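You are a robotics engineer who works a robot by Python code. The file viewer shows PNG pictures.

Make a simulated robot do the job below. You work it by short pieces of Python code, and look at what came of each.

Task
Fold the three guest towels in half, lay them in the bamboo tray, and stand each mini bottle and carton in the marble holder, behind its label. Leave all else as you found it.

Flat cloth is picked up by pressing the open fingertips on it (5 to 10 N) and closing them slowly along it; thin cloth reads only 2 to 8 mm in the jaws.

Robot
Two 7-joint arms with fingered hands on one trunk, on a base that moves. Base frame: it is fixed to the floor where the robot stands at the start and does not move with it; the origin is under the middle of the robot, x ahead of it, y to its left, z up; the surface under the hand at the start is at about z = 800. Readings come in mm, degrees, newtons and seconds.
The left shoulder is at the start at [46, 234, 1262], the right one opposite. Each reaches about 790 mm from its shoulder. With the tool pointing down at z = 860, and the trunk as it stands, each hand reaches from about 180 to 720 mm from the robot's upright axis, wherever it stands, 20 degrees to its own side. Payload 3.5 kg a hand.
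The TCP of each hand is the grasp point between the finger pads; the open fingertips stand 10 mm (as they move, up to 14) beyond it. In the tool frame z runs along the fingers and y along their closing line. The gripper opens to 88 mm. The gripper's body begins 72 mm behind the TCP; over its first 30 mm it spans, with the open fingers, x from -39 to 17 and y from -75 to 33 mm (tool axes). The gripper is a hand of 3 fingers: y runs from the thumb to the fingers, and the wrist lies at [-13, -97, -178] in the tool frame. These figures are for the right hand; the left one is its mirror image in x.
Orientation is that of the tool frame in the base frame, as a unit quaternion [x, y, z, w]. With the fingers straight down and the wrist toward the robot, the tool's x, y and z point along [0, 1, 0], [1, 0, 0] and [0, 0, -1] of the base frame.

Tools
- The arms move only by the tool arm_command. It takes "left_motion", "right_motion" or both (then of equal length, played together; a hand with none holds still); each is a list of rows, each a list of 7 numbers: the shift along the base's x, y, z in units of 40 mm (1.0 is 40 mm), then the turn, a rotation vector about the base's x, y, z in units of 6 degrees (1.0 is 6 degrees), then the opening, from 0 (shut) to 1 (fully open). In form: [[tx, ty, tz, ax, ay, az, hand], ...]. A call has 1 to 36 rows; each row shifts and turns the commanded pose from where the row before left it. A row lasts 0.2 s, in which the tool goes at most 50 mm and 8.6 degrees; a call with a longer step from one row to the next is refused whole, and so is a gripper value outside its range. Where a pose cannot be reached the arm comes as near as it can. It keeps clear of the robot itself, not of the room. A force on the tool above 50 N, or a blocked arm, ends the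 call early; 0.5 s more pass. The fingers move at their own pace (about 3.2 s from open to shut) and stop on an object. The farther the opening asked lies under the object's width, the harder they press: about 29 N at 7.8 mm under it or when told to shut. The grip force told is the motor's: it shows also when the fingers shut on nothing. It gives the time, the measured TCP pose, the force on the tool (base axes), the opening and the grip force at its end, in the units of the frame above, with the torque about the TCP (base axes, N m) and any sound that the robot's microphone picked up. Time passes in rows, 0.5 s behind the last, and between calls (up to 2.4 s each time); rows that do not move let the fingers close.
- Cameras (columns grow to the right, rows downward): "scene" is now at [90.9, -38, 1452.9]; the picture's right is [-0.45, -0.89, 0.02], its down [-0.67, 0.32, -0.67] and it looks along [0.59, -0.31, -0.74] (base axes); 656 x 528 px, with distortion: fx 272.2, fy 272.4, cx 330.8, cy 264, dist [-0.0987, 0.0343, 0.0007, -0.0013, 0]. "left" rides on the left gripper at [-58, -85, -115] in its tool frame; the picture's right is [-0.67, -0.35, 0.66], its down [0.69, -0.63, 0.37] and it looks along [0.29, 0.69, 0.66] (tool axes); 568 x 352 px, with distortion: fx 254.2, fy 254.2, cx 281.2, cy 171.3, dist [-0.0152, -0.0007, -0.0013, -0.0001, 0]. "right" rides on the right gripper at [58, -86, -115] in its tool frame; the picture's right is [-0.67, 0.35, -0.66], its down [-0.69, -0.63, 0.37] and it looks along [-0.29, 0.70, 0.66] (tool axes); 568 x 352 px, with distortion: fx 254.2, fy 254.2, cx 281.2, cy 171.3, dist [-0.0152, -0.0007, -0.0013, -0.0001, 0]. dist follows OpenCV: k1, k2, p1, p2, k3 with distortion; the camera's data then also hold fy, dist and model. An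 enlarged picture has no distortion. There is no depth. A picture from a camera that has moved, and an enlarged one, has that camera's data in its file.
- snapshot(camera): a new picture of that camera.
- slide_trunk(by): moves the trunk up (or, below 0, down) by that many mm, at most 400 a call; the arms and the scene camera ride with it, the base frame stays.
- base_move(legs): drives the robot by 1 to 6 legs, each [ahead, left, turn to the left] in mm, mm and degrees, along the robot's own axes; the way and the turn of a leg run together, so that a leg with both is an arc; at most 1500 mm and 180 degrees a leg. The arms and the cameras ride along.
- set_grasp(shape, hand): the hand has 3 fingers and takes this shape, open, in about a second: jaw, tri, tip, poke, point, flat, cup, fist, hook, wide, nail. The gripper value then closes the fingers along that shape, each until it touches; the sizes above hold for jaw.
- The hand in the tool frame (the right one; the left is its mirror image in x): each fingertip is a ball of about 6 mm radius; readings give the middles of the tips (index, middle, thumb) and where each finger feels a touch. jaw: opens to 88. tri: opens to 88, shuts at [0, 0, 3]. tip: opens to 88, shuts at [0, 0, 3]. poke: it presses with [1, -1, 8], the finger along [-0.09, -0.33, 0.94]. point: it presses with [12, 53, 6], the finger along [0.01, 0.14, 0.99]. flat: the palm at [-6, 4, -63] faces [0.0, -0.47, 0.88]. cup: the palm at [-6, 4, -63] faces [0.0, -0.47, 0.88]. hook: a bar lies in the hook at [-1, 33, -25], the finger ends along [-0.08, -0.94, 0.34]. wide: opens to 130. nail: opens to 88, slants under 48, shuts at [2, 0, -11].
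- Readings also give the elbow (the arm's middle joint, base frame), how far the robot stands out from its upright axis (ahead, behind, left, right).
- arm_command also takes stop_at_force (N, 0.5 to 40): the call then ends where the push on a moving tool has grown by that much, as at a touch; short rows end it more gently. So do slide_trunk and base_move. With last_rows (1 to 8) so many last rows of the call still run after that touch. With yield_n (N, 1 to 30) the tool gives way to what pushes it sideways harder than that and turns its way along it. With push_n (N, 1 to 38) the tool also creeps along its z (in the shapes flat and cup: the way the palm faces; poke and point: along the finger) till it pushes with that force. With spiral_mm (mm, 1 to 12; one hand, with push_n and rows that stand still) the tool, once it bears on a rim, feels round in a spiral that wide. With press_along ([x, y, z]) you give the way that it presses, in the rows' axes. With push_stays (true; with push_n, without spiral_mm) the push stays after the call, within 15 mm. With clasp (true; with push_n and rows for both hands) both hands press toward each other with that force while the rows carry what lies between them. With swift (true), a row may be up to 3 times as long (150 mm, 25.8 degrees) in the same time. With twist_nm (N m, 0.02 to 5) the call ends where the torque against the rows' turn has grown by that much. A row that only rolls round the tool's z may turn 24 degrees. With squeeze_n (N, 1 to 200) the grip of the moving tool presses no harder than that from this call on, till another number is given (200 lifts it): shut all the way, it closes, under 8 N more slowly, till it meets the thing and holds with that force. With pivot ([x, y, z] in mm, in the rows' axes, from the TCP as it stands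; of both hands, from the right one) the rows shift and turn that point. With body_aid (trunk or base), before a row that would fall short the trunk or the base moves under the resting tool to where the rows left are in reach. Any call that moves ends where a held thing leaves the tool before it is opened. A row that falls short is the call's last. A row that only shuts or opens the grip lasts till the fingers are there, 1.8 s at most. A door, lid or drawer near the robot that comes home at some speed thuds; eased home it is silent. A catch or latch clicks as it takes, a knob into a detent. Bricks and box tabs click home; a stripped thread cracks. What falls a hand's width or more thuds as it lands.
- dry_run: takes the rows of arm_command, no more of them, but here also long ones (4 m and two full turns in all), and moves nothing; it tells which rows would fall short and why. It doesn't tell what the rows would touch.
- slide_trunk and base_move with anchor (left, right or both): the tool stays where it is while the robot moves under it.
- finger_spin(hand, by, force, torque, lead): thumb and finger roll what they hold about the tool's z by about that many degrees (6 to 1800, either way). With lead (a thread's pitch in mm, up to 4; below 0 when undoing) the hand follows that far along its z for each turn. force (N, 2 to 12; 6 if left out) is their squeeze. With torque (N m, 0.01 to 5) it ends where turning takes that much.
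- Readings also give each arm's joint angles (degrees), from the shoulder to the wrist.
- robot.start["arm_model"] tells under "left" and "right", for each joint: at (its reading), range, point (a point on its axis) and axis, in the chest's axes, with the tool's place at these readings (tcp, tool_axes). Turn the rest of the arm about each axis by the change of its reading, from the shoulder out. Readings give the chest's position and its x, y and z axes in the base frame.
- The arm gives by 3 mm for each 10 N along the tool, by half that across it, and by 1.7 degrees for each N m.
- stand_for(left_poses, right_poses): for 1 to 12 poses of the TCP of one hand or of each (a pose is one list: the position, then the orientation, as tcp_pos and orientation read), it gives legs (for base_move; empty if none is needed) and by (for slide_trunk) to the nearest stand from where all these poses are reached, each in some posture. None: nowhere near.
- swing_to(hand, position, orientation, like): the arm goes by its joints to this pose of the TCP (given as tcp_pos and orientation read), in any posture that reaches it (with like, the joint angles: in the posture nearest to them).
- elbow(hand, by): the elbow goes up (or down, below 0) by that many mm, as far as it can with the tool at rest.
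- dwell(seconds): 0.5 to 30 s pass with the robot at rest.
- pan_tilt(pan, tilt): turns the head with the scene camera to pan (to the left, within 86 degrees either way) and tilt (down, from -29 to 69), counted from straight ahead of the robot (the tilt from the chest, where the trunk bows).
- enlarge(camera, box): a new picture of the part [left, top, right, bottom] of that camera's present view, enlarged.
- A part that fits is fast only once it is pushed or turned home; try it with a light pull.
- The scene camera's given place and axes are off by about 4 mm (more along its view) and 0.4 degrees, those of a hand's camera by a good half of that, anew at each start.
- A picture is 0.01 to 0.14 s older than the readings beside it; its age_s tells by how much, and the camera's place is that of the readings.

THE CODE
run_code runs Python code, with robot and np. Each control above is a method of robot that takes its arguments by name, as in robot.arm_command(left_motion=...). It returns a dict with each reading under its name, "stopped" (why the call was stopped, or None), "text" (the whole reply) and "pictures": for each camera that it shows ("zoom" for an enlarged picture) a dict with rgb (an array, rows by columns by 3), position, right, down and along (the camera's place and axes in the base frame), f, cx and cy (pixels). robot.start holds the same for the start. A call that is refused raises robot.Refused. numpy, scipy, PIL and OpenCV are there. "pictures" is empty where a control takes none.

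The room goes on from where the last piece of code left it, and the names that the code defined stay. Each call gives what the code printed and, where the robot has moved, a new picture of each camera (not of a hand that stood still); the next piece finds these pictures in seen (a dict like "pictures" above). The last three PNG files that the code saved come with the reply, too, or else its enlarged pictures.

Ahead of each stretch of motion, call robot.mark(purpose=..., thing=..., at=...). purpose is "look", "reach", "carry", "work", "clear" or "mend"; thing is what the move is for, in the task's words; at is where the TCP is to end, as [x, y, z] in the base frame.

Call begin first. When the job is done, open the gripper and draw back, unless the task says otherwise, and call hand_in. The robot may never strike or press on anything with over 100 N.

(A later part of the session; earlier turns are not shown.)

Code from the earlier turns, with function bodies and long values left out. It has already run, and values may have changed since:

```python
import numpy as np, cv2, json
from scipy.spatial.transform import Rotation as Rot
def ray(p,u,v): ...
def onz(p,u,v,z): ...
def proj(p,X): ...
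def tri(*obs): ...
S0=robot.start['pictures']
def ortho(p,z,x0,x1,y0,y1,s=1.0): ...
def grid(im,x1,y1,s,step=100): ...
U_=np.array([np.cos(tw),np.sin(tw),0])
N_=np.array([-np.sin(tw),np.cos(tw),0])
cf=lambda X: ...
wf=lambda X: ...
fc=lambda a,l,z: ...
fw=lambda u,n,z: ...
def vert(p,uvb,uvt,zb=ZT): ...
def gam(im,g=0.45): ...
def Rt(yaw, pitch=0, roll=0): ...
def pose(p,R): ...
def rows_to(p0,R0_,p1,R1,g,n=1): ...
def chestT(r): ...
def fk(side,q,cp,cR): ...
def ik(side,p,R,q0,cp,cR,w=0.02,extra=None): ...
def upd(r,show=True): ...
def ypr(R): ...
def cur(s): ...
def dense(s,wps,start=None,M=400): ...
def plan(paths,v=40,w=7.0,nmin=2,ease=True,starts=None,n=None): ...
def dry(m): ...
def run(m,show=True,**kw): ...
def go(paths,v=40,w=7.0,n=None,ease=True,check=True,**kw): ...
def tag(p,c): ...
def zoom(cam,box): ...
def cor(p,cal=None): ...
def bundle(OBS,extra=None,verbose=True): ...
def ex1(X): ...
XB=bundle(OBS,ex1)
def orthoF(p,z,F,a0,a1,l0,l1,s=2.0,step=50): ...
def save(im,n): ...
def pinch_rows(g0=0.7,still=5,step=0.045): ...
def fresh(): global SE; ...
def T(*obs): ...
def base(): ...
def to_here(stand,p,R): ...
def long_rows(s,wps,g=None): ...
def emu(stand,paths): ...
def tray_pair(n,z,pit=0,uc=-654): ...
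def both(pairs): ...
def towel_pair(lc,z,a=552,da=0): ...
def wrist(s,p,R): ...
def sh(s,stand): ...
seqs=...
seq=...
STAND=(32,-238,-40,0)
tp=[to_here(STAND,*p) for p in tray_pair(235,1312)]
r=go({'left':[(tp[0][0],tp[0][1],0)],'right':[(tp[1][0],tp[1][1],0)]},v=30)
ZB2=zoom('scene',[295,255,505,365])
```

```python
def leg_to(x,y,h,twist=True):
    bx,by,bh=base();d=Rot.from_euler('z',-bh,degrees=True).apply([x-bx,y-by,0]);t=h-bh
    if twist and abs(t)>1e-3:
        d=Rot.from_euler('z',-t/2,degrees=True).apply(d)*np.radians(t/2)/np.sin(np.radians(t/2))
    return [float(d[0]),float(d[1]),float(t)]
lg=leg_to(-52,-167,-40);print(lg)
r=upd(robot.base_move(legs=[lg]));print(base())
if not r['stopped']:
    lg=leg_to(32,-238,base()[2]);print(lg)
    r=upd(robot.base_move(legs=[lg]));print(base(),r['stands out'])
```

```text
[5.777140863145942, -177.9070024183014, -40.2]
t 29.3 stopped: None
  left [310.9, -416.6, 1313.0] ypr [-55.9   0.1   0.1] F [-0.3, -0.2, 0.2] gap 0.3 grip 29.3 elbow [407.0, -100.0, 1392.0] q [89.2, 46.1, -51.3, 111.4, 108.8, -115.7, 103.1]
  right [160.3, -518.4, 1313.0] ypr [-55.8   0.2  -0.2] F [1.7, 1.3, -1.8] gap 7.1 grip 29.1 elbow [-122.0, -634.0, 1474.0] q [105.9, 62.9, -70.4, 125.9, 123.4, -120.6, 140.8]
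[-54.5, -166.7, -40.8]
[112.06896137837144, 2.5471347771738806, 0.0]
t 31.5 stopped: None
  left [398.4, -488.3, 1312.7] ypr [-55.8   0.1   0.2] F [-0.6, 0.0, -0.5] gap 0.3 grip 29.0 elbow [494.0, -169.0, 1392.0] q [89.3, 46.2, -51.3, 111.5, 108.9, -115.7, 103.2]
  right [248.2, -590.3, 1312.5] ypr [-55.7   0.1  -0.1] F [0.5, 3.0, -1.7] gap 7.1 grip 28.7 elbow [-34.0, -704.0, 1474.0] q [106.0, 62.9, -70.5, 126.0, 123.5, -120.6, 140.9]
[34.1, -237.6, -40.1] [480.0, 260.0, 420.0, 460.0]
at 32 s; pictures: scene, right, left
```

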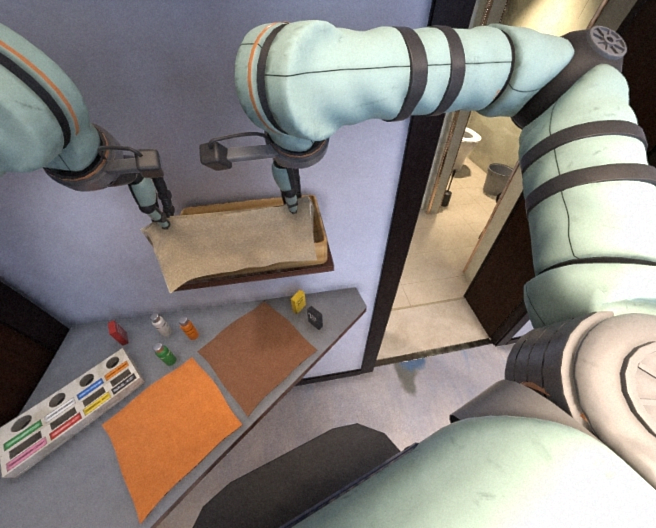

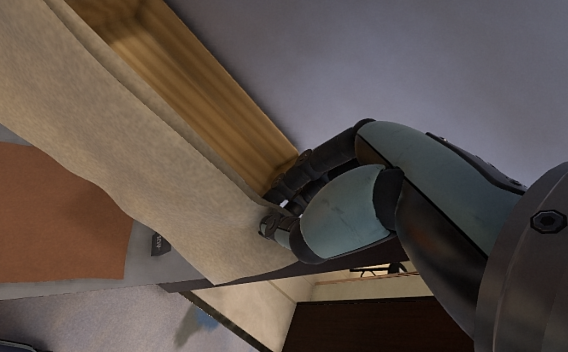

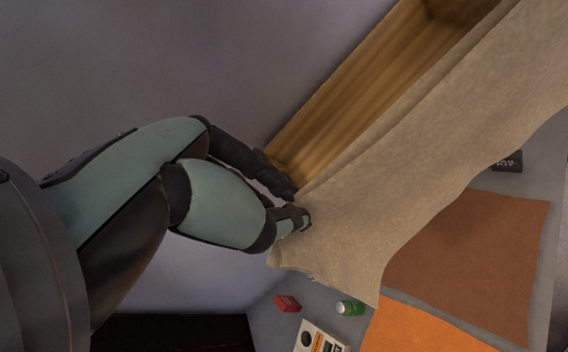

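```python
fresh();P3=dict(SE)
def overlay(p,pts,segs=(),col=(255,0,0),sc=1):
    im=p['rgb'].copy()
    if sc!=1: im=cv2.resize(im,None,fx=sc,fy=sc,interpolation=cv2.INTER_CUBIC)
    q=cor(p);f=lambda X: tuple(int(round(c*16)) for c in ((proj(q,X)+0.5)*sc-0.5))
    for X in pts:
        if (np.array(X)-q['position'])@q['along']>5: cv2.circle(im,f(X),40,col,1,cv2.LINE_AA,4)
    for a,b in segs:
        for t in range(8):
            X=np.array(a)+(np.array(b)-a)*t/8;Y=np.array(a)+(np.array(b)-a)*(t+1)/8
            if min((X-q['position'])@q['along'],(Y-q['position'])@q['along'])>0.4*np.linalg.norm(X-q['position']): cv2.line(im,f(X),f(Y),col,1,cv2.LINE_AA,4)
    return im
def loop(P): return [(P[i],P[(i+1)%len(P)]) for i in range(len(P))]
RIM=[fw(-500,182.5,1192),fw(-498,7,1192),fw(-806,2,1192),fw(-808,176.6,1192)]
Zc=zoom('scene',[130,170,350,330])
save(overlay(Zc,[XB['shelfFL'],XB['yelTFL'],XB['yelTFR'],fw(-820,188,1132)],loop(RIM)),'a.png')
Zd=zoom('scene',[0,310,260,520])
save(overlay(Zd,list(XB.values())),'b.png')
save(np.vstack([overlay(SE['left'],[],loop(RIM)),overlay(SE['right'],[],loop(RIM))]),'c.png')
```

```text
at 34 s; pictures: a.png, b.png, c.png
```

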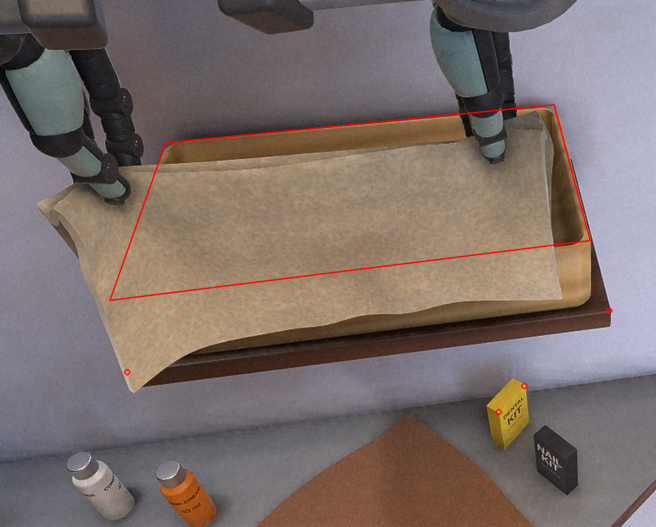

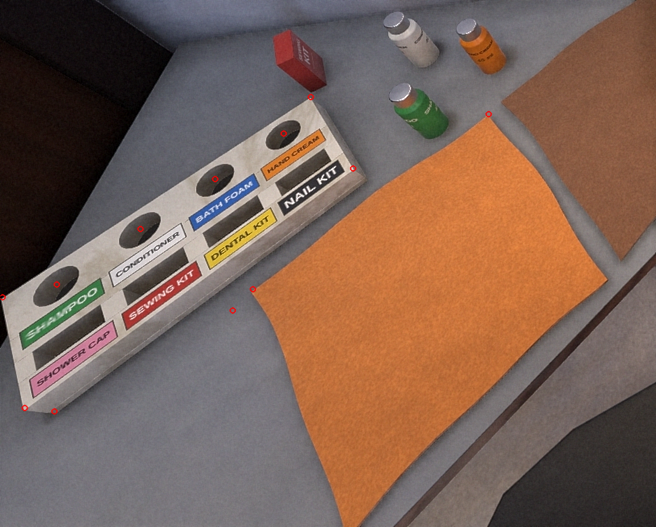

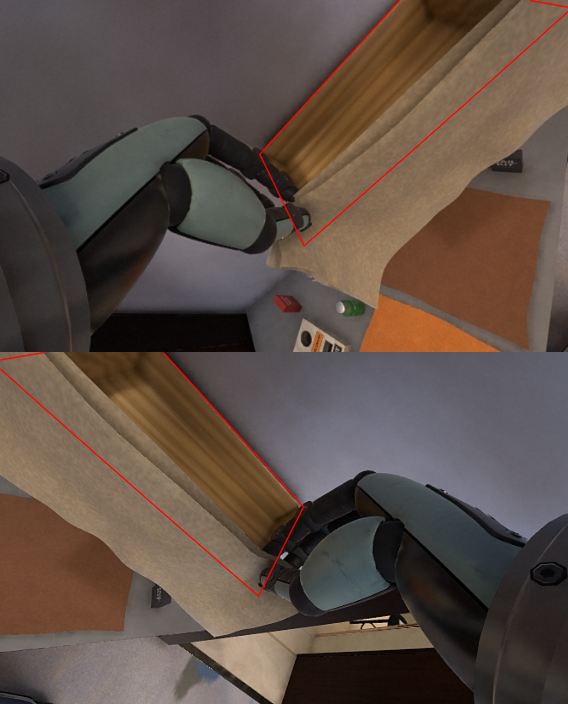

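```python
def pair_wps(lst,g=0): return both([[(p,R,g) for p,R in tray_pair(*a)] for a in lst])
m=plan(pair_wps([(185,1287),(135,1250),(92,1207),(71,1178),(63,1161)]),v=13)
t=dry(m);print(len(m['left_motion']),t,tray_pair(63,1161)[0][0],tray_pair(63,1161)[1][0])
ft=robot.dry_run(**m)['left fingertips at the last pose, as now bent (base frame)']
if t.startswith('every') and np.linalg.norm(np.mean(ft,0)-tray_pair(63,1161)[0][0])<12:
    r=run(m)
    Ze=zoom('scene',[150,160,360,320])
```

```text
20 every row is in reach
left fingertips at the last pose, as now bent (base frame): [[492.0, -640.0, 1157.0], [504.0, -626.0, 1158.0], [486.0, -627.0, 1160.0]]
right fingertips at the last pose, as now bent (base frame): [[351.0, -736.0, 1158.0], [338.0, -745.0, 1158.0], [338.0, -728.0, 1161.0]] [ 492.  -629.1 1161. ] [ 341.6 -731.7 1161. ]
t 38.8 stopped: None
  left [490.4, -628.7, 1161.8] ypr [-55.8   0.2   0.3] F [-0.1, -0.6, 1.1] gap 0.3 grip 28.8 elbow [449.0, -257.0, 1288.0] q [77.0, 22.3, -53.6, 68.6, 73.6, -87.4, 67.1]
  right [340.7, -731.4, 1161.9] ypr [-55.8   0.2  -0.2] F [0.1, 3.2, 1.3] gap 7.1 grip 29.1 elbow [-4.0, -726.0, 1333.0] q [76.4, 52.4, -66.8, 97.7, 83.1, -99.2, 108.1]
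    left joints allow a turn about the tool's z of : [60.0, -70.0]
    right joints allow a turn about the tool's z of : [80.0, -140.0]
at 39 s; pictures: scene, right, left, 089_zoom.png
```

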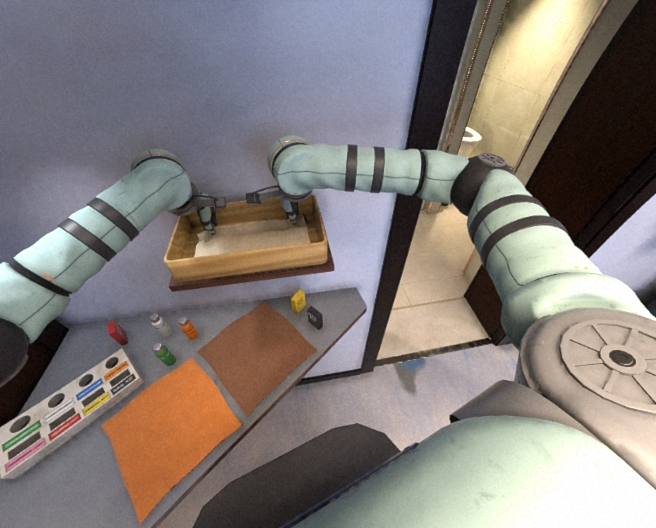

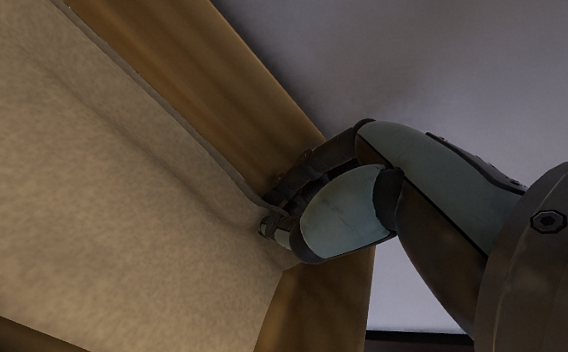

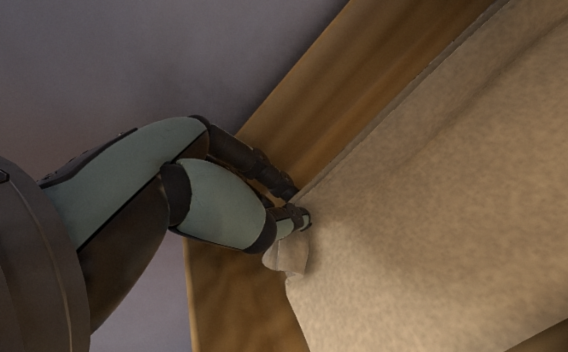

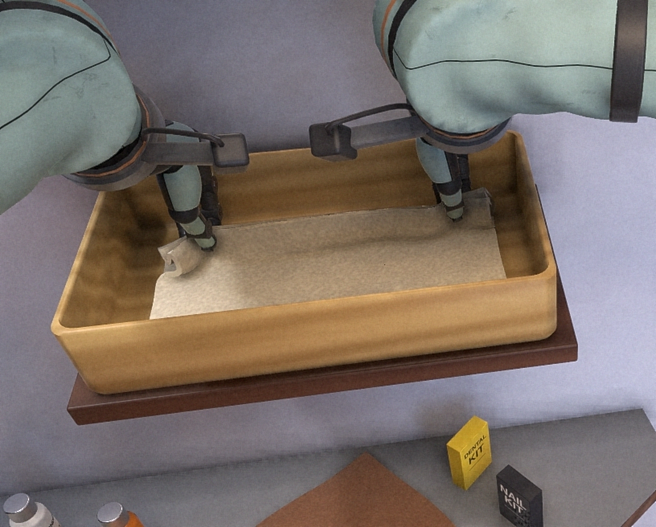

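```python
robot.mark(purpose='clear',thing='cream guest towel',at=list(map(float,tray_pair(110,1235)[0][0])))
op=[[0,0,0,0,0,0,0.33]]*5
m=plan(pair_wps([(61,1172),(55,1190),(70,1220),(120,1235)],g=0.33),v=12,starts=None)
for k in m: m[k]=op+[row[:6]+[0.33] for row in m[k]]
print(dry(m)[:30]);r=run(m)
Ze=zoom('scene',[150,160,360,320])
```

```text
every row is in reach
left fin
t 43.2 stopped: None
  left [461.7, -581.3, 1234.2] ypr [-55.8   0.1  -0.1] F [0.2, 0.4, 0.9] gap 30.6 grip 0.0 elbow [473.0, -225.0, 1319.0] q [79.9, 31.1, -50.7, 86.4, 86.0, -102.6, 80.4]
  right [310.6, -683.9, 1234.1] ypr [-55.8   0.2   0.3] F [-0.5, 0.6, -1.3] gap 29.2 grip 0.0 elbow [-18.0, -727.0, 1385.0] q [85.8, 58.0, -66.7, 109.7, 98.1, -110.1, 119.9]
    left joints allow a turn about the tool's z of : [100.0, -100.0]
    right joints allow a turn about the tool's z of : [80.0, -140.0]
at 43 s; pictures: scene, right, left, 093_zoom.png
```

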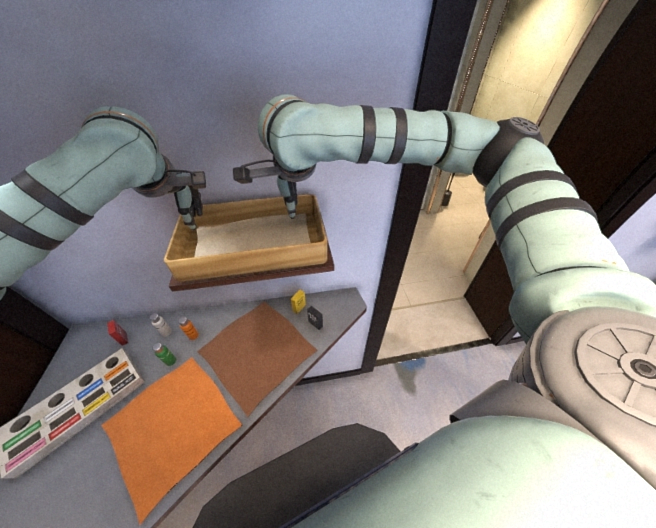

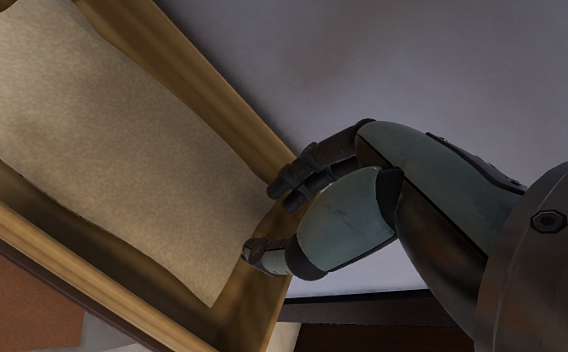

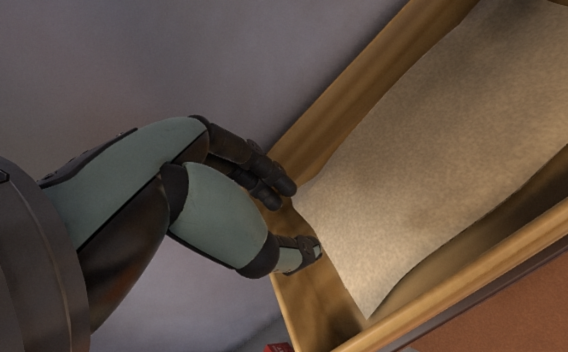

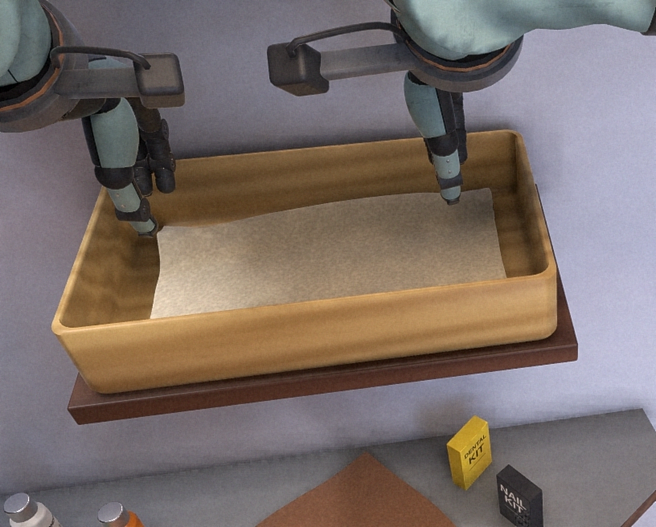

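```python
fresh();P4=dict(SE)
fwr=lambda n,u,z: fw(u,-n,z)
save(np.vstack([orthoF(SE['left'],1145,fwr,-200,10,-830,-480,2.2),orthoF(SE['right'],1145,fwr,-200,10,-830,-480,2.2)]),'a.png')
Zf=zoom('left',[300,150,568,340]);Zg=zoom('right',[0,130,260,330])
save(gam(Zf['rgb'],0.7),'b.png');save(gam(Zg['rgb'],0.7),'c.png')
print('nearL',wf(T((SE['left'],367,319),(SE['left'],367,319))[0]) if 0 else '')
X,e=T((Ze,492,188),(SE['left'],520,-5)) if 0 else (None,None)
X,e=T((Ze,160,226),(SE['left'],293,198));print('fold left corner',wf(X),e)
```

```text
nearL 
fold left corner [-536.6   53.3 1166.9] [2.1, 2.1]
at 43 s; pictures: a.png, b.png, c.png
```

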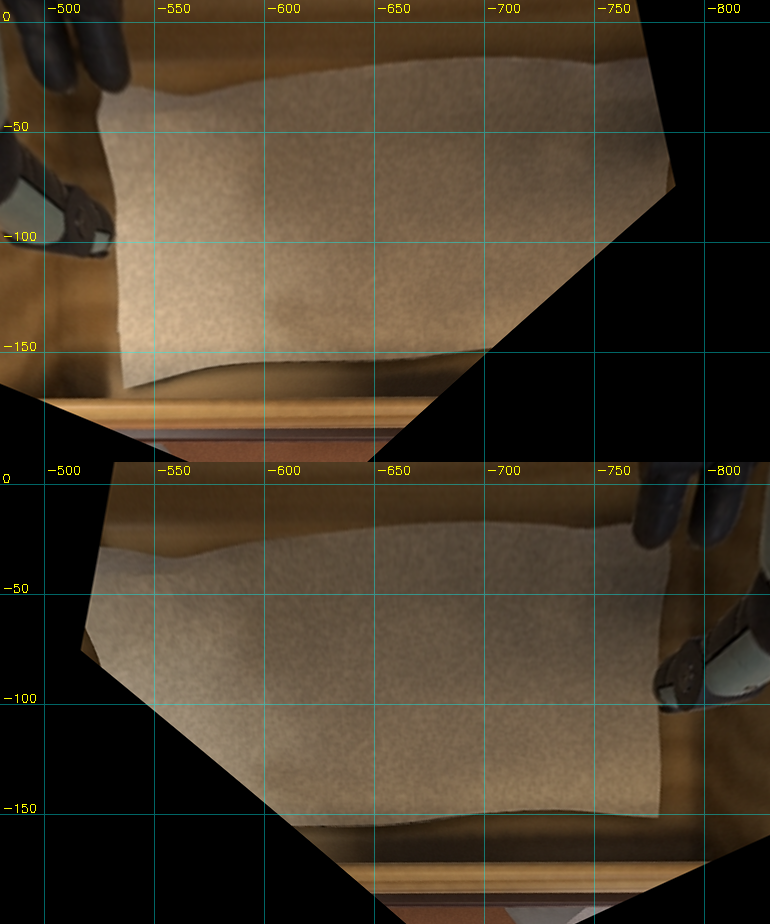

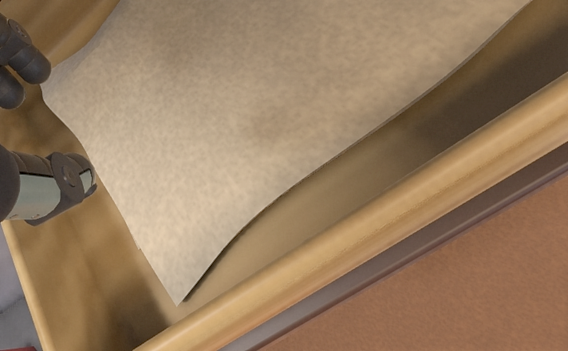

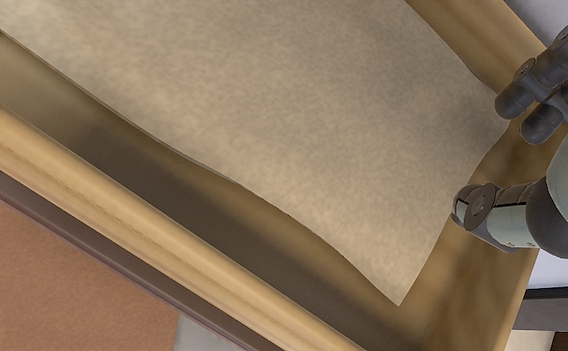

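```python
Zf=zoom('left',[310,265,400,325]);Zg=zoom('right',[175,250,265,312]);Zh=zoom('scene',[180,215,235,262])
save(gam(Zf['rgb'],0.7),'a.png');save(gam(Zg['rgb'],0.7),'b.png');save(gam(Zh['rgb'],0.7),'c.png')
```

```text
at 43 s; pictures: a.png, b.png, c.png
```

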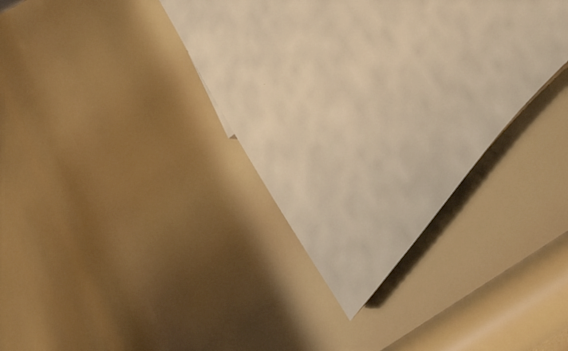

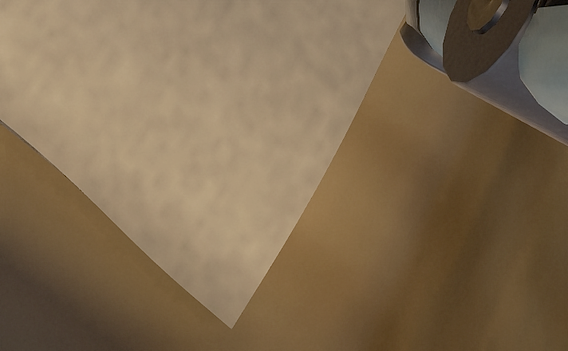

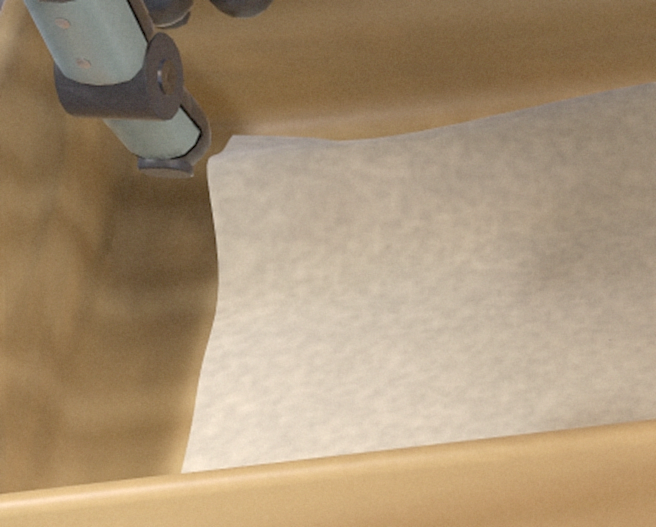

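```python
for z in (1141,1145,1150):
    print(z,'low',wf(onz(cor(Zf),229,138,z)),'top',wf(onz(cor(Zf),351,319,z)),'topR',wf(onz(cor(Zg),232,328,z)))
# height of the top layer by plane sweep between the two hand cameras
def sweep(pa,pb,F,a0,a1,l0,l1,zs,s=2):
    out=[]
    for z in zs:
        A=orthoF(pa,z,F,a0,a1,l0,l1,s,0).astype(np.float32).mean(2);B=orthoF(pb,z,F,a0,a1,l0,l1,s,0).astype(np.float32).mean(2)
        A=cv2.GaussianBlur(A,(0,0),1)-cv2.GaussianBlur(A,(0,0),5);B=cv2.GaussianBlur(B,(0,0),1)-cv2.GaussianBlur(B,(0,0),5)
        best=max((np.corrcoef(A[4:-4].ravel(),np.roll(B,k,0)[4:-4].ravel())[0,1],k) for k in range(-3,4))
        out.append(best[0])
    i=int(np.argmax(out));return zs[i],round(out[i],2)
for n0 in (135,110,85,65,50):
    print(n0,[sweep(SE['left'],SE['right'],fwr,-n0-10,-n0+10,u0-20,u0+20,np.arange(1135,1180,0.5)) for u0 in (-620,-655,-690)])
```

```text
1141 low [-531.6  140.  1141. ] top [-534.7  166.1 1141. ] topR [-781.3  150.4 1141. ]
1145 low [-533.3  141.3 1145. ] top [-536.4  166.8 1145. ] topR [-779.5  151.4 1145. ]
1150 low [-535.5  142.8 1150. ] top [-538.5  167.7 1150. ] topR [-777.3  152.7 1150. ]
135 [(np.float64(1158.0), np.float64(0.89)), (np.float64(1157.0), np.float64(0.9)), (np.float64(1157.0), np.float64(0.49))]
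110 [(np.float64(1156.5), np.float64(0.88)), (np.float64(1155.5), np.float64(0.91)), (np.float64(1154.5), np.float64(0.92))]
85 [(np.float64(1156.5), np.float64(0.87)), (np.float64(1155.5), np.float64(0.88)), (np.float64(1154.5), np.float64(0.85))]
65 [(np.float64(1159.0), np.float64(0.74)), (np.float64(1157.5), np.float64(0.81)), (np.float64(1157.5), np.float64(0.78))]
50 [(np.float64(1166.5), np.float64(0.82)), (np.float64(1179.5), np.float64(0.9)), (np.float64(1179.5), np.float64(0.91))]
at 43 s; pictures: none, as the robot has not moved
```

```python
cl=wf(cor(SE['left'])['position'])
for uv,nh in [((215,225),33),((330,204),21),((400,194),17),((490,188),17)]:
    o,d=ray(cor(Ze),*uv);o_=wf(o);d_=np.array([d@U_,d@N_,d[2]])
    # hand ray in (n,z): from cl through (nh,1145)
    A=np.array([[d_[1],-(nh-cl[1])],[d_[2],-(1145-cl[2])]]);t=np.linalg.solve(A,cl[1:]-o_[1:]);print(o_+d_*t[0])
```

```text
[-567.8   40.5 1153.9]
[-653.6   30.8 1155.8]
[-707.8   27.8 1156.7]
[-779.4   20.5 1148.8]
at 43 s; pictures: none, as the robot has not moved
```

```python
robot.mark(purpose='work',thing='cream guest towel (even up the fold)',at=list(map(float,tray_pair(79,1162)[0][0])))
def lw(n,z,g=0.33): p,R=tray_pair(n,z)[0];return (p,R,g)
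def rw(n,z,g=0.33): p,R=tray_pair(n,z)[1];return (p,R,g)
m1=plan({'left':[lw(103,1185),lw(100,1162)],'right':[rw(103,1185),rw(100,1162)]},v=18)
m2=plan({'left':[lw(79,1162)],'right':[rw(88,1162)]},n=4,ease=False,starts={'left':lw(100,1162)[:2],'right':rw(100,1162)[:2]})
m3=plan({'left':[lw(80,1190),lw(125,1235)],'right':[rw(89,1190),rw(125,1235)]},v=18,starts={'left':lw(79,1162)[:2],'right':rw(88,1162)[:2]})
hold=[[0,0,0,0,0,0,0.33]]
m={k:m1[k]+hold+m2[k]+hold+m3[k] for k in m1}
print(len(m['left_motion']),dry(m)[:30]);r=run(m)
```

```text
21 every row is in reach
left fin
t 47.8 stopped: None
  left [457.6, -577.6, 1235.2] ypr [-55.3  -0.1  -0.2] F [0.7, 0.8, -0.1] gap 30.6 grip 0.0 elbow [474.0, -224.0, 1319.0] q [79.9, 31.5, -50.7, 87.7, 86.7, -104.0, 82.4]
  right [306.6, -680.0, 1235.4] ypr [-55.3  -0.1  -0.2] F [0.0, 3.1, -1.5] gap 29.2 grip 0.1 elbow [-19.0, -727.0, 1389.0] q [86.7, 58.5, -67.4, 110.6, 99.1, -110.2, 120.1]
    left joints allow a turn about the tool's z of : [100.0, -100.0]
    right joints allow a turn about the tool's z of : [80.0, -130.0]
at 48 s; pictures: scene, right, left
```

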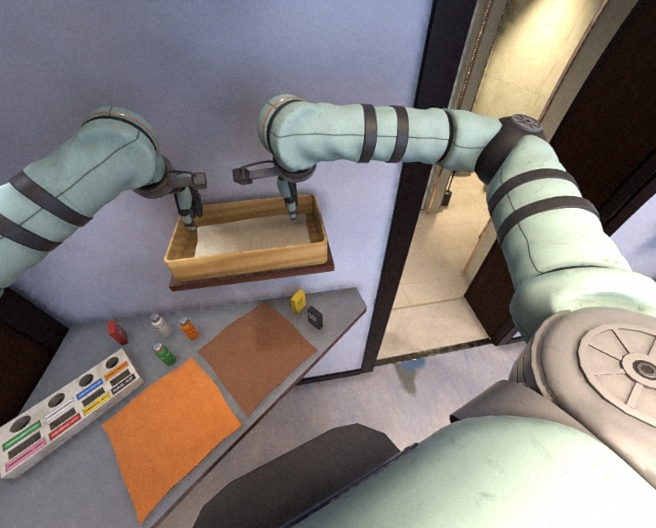

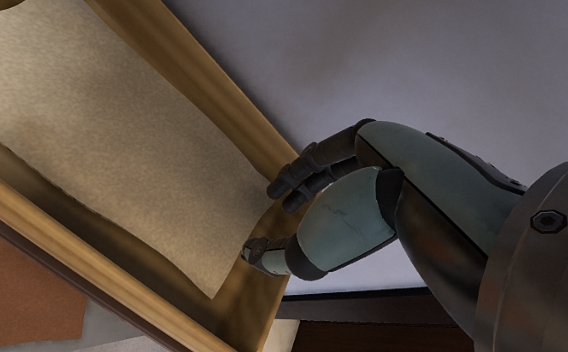

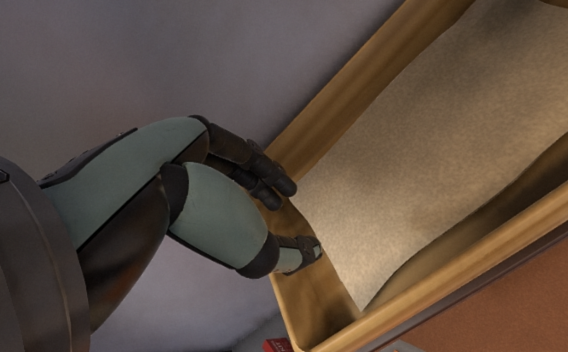

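```python
fresh();P5=dict(SE)
save(np.vstack([orthoF(SE['left'],1155,fwr,-200,10,-830,-480,2.2),orthoF(SE['right'],1155,fwr,-200,10,-830,-480,2.2)]),'a.png')
Ze=zoom('scene',[150,160,360,320]);save(Ze['rgb'],'b.png')
```

```text
at 48 s; pictures: a.png, b.png
```

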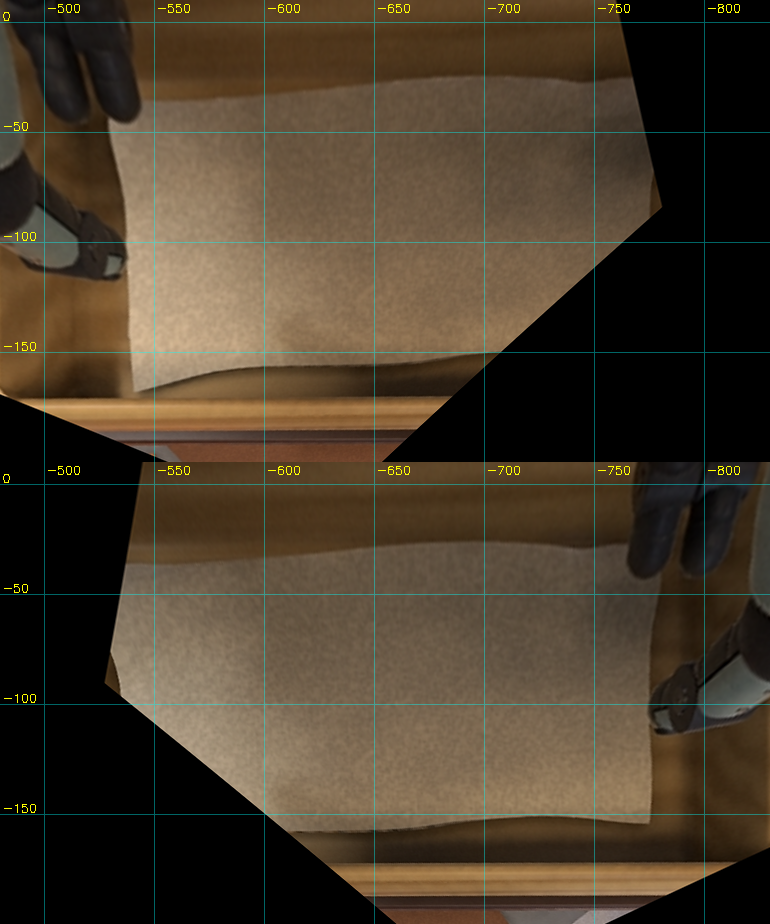

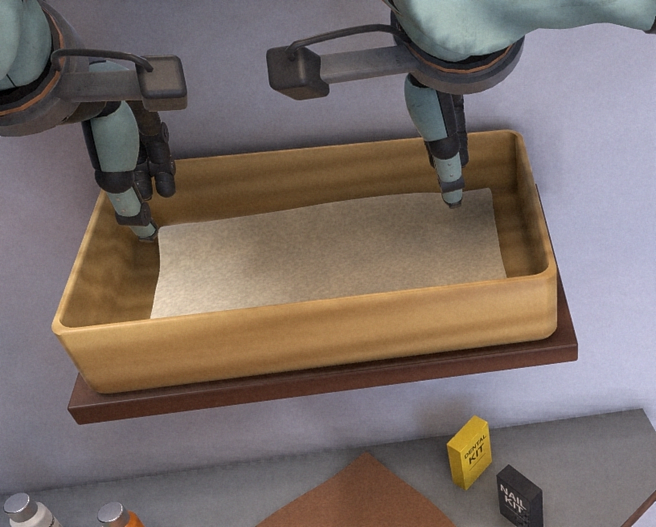

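```python
robot.mark(purpose='work',thing='cream guest towel (even up the fold)',at=list(map(float,tray_pair(79,1151)[0][0])))
r=go({'left':[lw(103,1185),lw(100,1156)],'right':[rw(103,1185),rw(100,1156)]},v=20)
m2=plan({'left':[lw(78,1156)],'right':[rw(85,1156)]},n=5,ease=False,starts={'left':lw(100,1156)[:2],'right':rw(100,1156)[:2]})
r=run({k:hold*4+m2[k]+hold for k in m2},push_n=3)
robot.mark(purpose='clear',thing='cream guest towel',at=list(map(float,tray_pair(130,1235)[0][0])))
r=go({'left':[lw(79,1190),lw(130,1235)],'right':[rw(86,1190),rw(130,1235)]},v=22)
```

```text
t 49.6 stopped: None
  left [471.2, -598.0, 1156.2] ypr [-55.8  -0.3  -0.3] F [1.6, 0.3, 1.1] gap 30.6 grip 0.1 elbow [463.0, -230.0, 1275.0] q [73.1, 26.9, -53.4, 81.2, 74.9, -92.9, 74.8]
  right [321.7, -700.7, 1155.8] ypr [-55.8  -0.3  -0.2] F [0.2, 3.5, -0.5] gap 29.2 grip 0.1 elbow [-12.0, -729.0, 1339.0] q [77.2, 54.4, -69.5, 106.0, 85.0, -102.1, 116.2]
    left joints allow a turn about the tool's z of : [90.0, -90.0]
    right joints allow a turn about the tool's z of : [80.0, -150.0]
t 52.1 stopped: None
  left [482.9, -615.4, 1154.2] ypr [-55.8  -0.1  -0.1] F [1.0, 1.1, 2.7] gap 27.5 grip 0.0 elbow [454.0, -246.0, 1278.0] q [74.6, 23.9, -53.2, 73.5, 73.6, -89.3, 69.7]
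  right [329.0, -712.3, 1152.5] ypr [-55.9  -0.3  -0.2] F [-4.5, 3.1, 4.0] gap 30.6 grip 0.0 elbow [-9.0, -728.0, 1334.0] q [76.6, 53.5, -69.1, 102.4, 83.6, -100.0, 112.9]
    left joints allow a turn about the tool's z of : [70.0, -70.0]
    right joints allow a turn about the tool's z of : [50.0, -150.0]
t 54.1 stopped: None
  left [456.4, -574.4, 1233.4] ypr [-55.8   0.1   0.1] F [0.3, 1.1, 0.9] gap 29.9 grip 0.1 elbow [475.0, -221.0, 1317.0] q [79.2, 31.8, -50.5, 89.1, 86.5, -104.3, 82.5]
  right [305.8, -677.1, 1233.9] ypr [-55.8   0.2   0.3] F [-2.6, 0.7, -1.7] gap 28.2 grip 0.1 elbow [-20.0, -726.0, 1391.0] q [87.0, 58.7, -68.1, 111.6, 98.8, -110.0, 121.7]
    left joints allow a turn about the tool's z of : [100.0, -100.0]
    right joints allow a turn about the tool's z of : [80.0, -140.0]
at 54 s; pictures: scene, left
```

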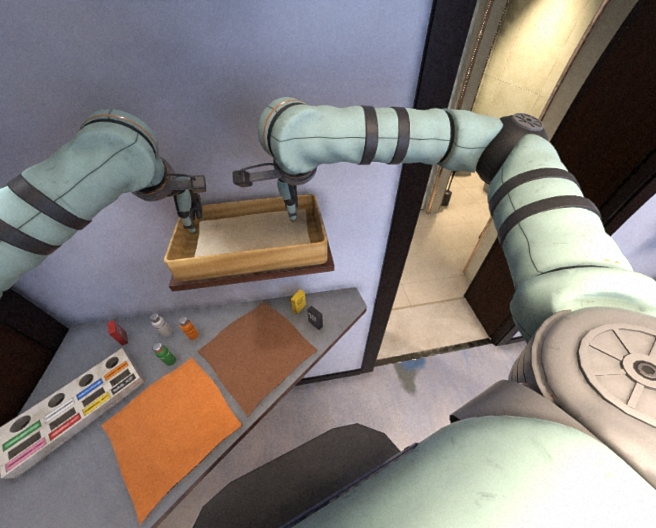

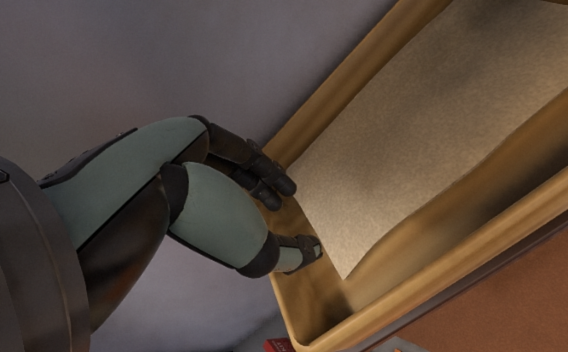

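```python
fresh();P5=dict(SE)
save(np.vstack([orthoF(SE['left'],1144,fwr,-200,10,-830,-480,2.2),orthoF(SE['right'],1144,fwr,-200,10,-830,-480,2.2)]),'a.png')
Ze=zoom('scene',[150,160,360,320]);save(Ze['rgb'],'b.png')
```

```text
at 54 s; pictures: a.png, b.png
```

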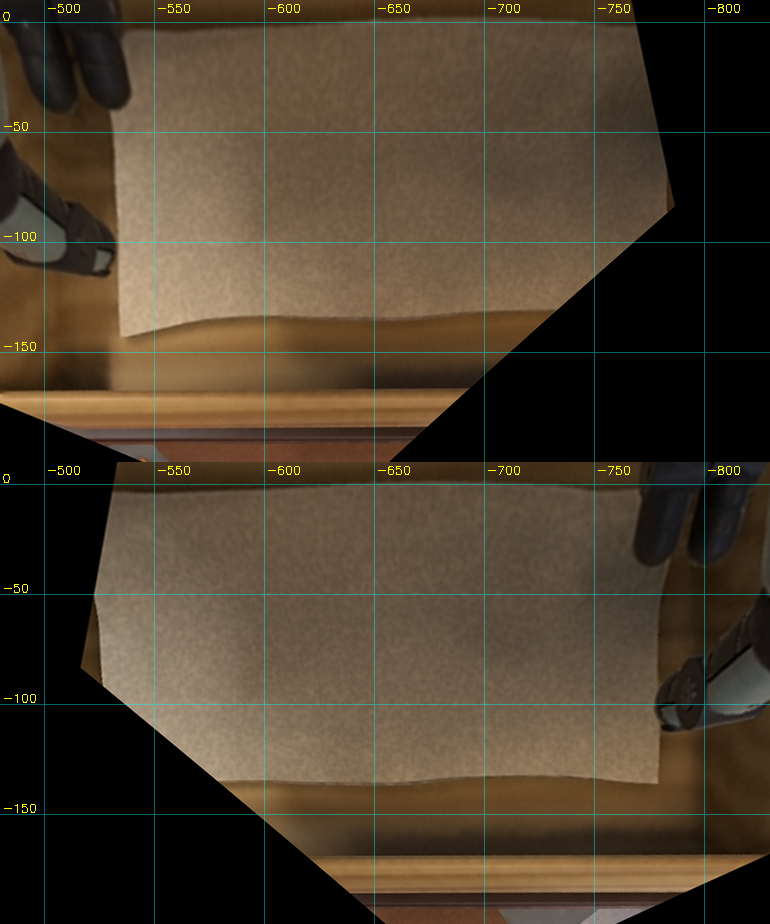

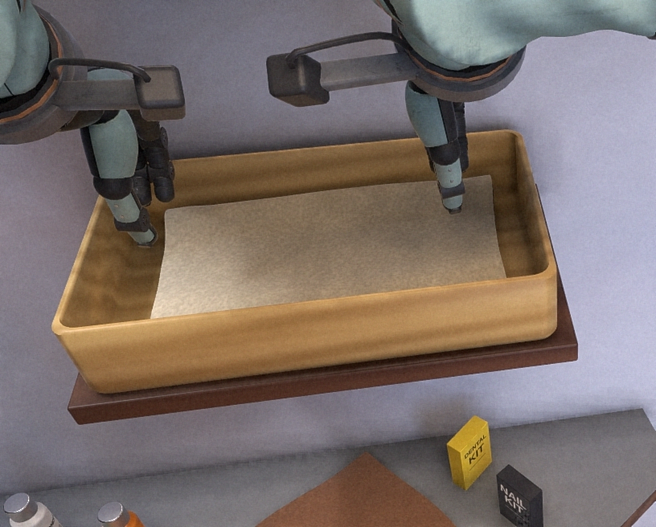

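```python
Zf=zoom('left',[290,215,390,290]);save(gam(Zf['rgb'],0.7),'a.png')
Zg=zoom('right',[180,215,290,300]);save(gam(Zg['rgb'],0.7),'b.png')
def tw(s,lc,z,a,g): 
    i=0 if s=='left' else 1;p,R=towel_pair(lc,z,a)[i];return (p,R,g)
AO=543
paths={'left':[lw(215,1228,0.5),(fc(520,-120,1090),Rt(-35),0.7),tw('left',-130,905,AO,0.7)],'right':[rw(235,1228,0.5),(fc(465,-300,1090),Rt(-35),0.7),tw('right',-130,905,AO,0.7)]}
m=plan(paths,v=36);print(len(m['left_motion']),dry(m))
for s in paths: print([wf(w[0]) for w in paths[s]],[cf(w[0]) for w in paths[s]])
```

```text
19 every row is in reach
left fingertips at the last pose, as now bent (base frame): [[523.0, -219.0, 903.0], [527.0, -205.0, 903.0], [485.0, -201.0, 904.0]]
right fingertips at the last pose, as now bent (base frame): [[466.0, -380.0, 901.0], [461.0, -394.0, 901.0], [424.0, -372.0, 903.0]]
[array([-563. ,  216.6, 1228. ]), array([-399.8,  378.5, 1090. ]), array([-320.8,  409.2,  905. ])] [array([ 545.5, -348.4, 1228. ]), array([ 520., -120., 1090.]), array([545., -39., 905.])]
[array([-745. ,  233.4, 1228. ]), array([-575.1,  309.8, 1090. ]), array([-466. ,  299.3,  905. ])] [array([ 419.3, -480.6, 1228. ]), array([ 465., -300., 1090.]), array([ 541., -221.,  905.])]
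at 54 s; pictures: scene, a.png, b.png
```

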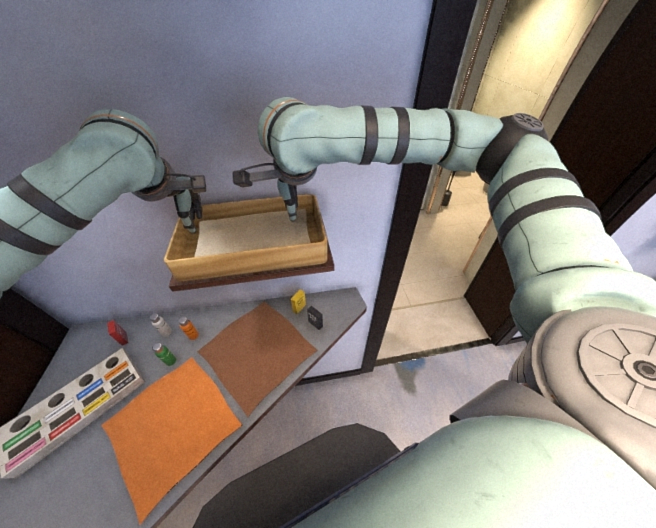

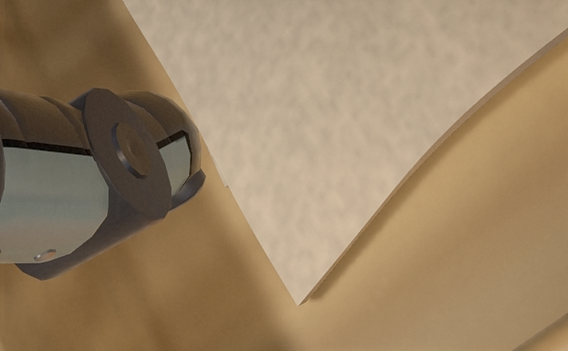

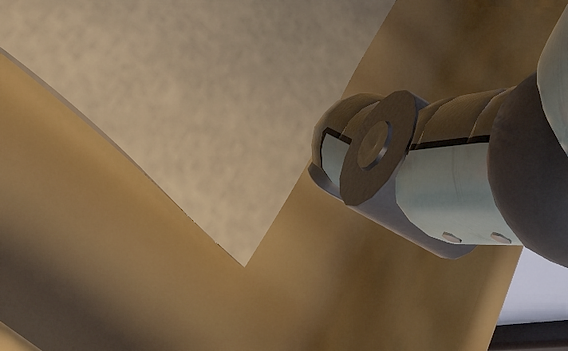

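```python
robot.mark(purpose='reach',thing='orange guest towel',at=list(map(float,towel_pair(-130,816,AO)[0][0])))
r=run(m)
```

```text
t 59.1 stopped: None
  left [505.1, -206.7, 905.6] ypr [-18.3  -0.2  -0. ] F [0.7, 0.6, 1.4] gap 60.2 grip 0.0 elbow [344.0, 110.0, 1124.0] q [-4.9, 51.0, -27.8, 120.0, 29.9, -82.5, 91.8]
  right [444.7, -378.8, 904.4] ypr [-18.4  -0.2  -0.1] F [-2.0, 2.2, -1.2] gap 60.9 grip 0.0 elbow [152.0, -536.0, 1196.0] q [67.8, -1.4, -93.8, 67.9, 48.0, -68.8, 103.7]
    left joints allow a turn about the tool's z of : [60.0, -90.0]
    right joints allow a turn about the tool's z of : [30.0, -40.0]
at 59 s; pictures: scene, right, left
```

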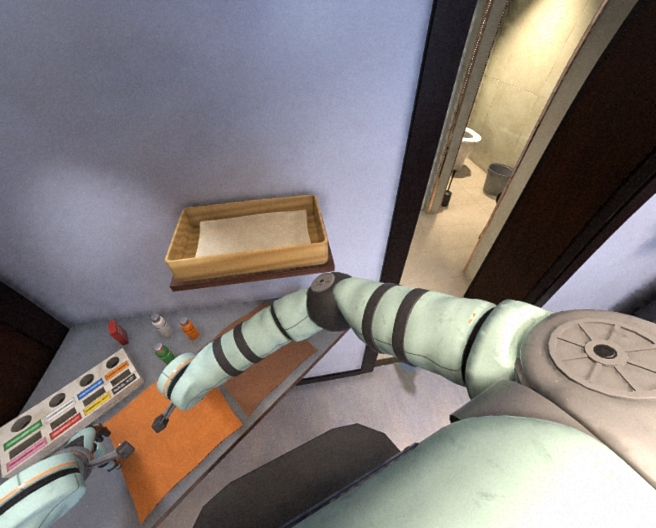

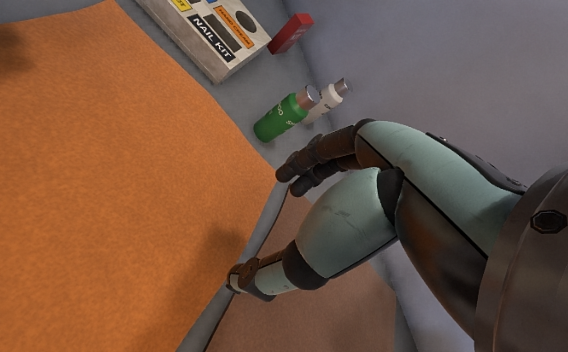

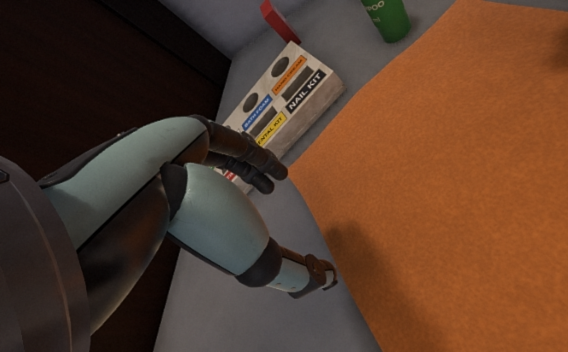

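```python
fresh();P6=dict(SE)
ZR6=zoom('right',[190,0,380,150]);ZL6=zoom('left',[220,0,420,130])
print([cf(onz(cor(SE['right']),u,v,807.5)) for u,v in [(276,171),(112,0)]],[cf(onz(cor(SE['left']),u,v,807.5)) for u,v in [(286,168),(456,0)]])
r=go({s:[tw(s,-130,820,AO,0.7)] for s in ('left','right')},v=25)
r=run({'left_motion':pinch_rows(),'right_motion':pinch_rows()},push_n=7)
print(r['left_fingertips'],r['right_fingertips'])
```

```text
[array([ 673.9, -248.6,  807.5]), array([677.6,  -6.8, 807.5])] [array([679.4, -11.8, 807.5]), array([ 673.8, -251.7,  807.5])]
t 60.9 stopped: None
  left [505.0, -208.9, 820.7] ypr [-18.3  -0.2  -0. ] F [0.7, 1.2, 0.3] gap 60.2 grip 0.0 elbow [332.0, 88.0, 1099.0] q [-3.1, 45.1, -35.1, 103.7, 16.3, -67.6, 91.1]
  right [443.4, -379.7, 820.6] ypr [-17.8   0.1   0.2] F [-1.1, 2.2, -1.5] gap 60.9 grip 0.1 elbow [133.0, -486.0, 1145.0] q [56.1, -10.0, -94.4, 46.1, 34.8, -53.4, 94.7]
    left joints allow a turn about the tool's z of : [320.0, -110.0]
    right joints allow a turn about the tool's z of : [10.0, -30.0]
t 70.7 stopped: None
  left [505.1, -209.3, 811.7] ypr [-18.2   0.3  -0.1] F [1.8, 0.3, 8.3] gap 7.1 grip 29.1 elbow [329.0, 85.0, 1095.0] q [-3.2, 43.9, -35.3, 101.6, 14.0, -65.4, 90.9]
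  right [443.8, -380.5, 811.6] ypr [-17.8   0.4   0.1] F [3.0, -0.4, 5.1] gap 8.8 grip 29.2 elbow [132.0, -476.0, 1142.0] q [55.1, -11.8, -94.7, 41.9, 33.4, -50.7, 93.6]
    left_mean force : [1.62, 0.55, 6.25]
    right_mean force : [0.17, 1.26, 6.17]
    left joints allow a turn about the tool's z of : [320.0, -120.0]
    right joints allow a turn about the tool's z of : [0.0, -30.0]
[[-4.8, 8.9, 3.6], [10.7, 7.9, 1.8], [-0.3, -4.9, 0.2]] [[5.6, 10.1, 1.8], [-8.8, 10.1, 2.3], [0.6, -4.0, -0.5]]
at 71 s; pictures: scene, right, left, 117_zoom.png, 118_zoom.png
```

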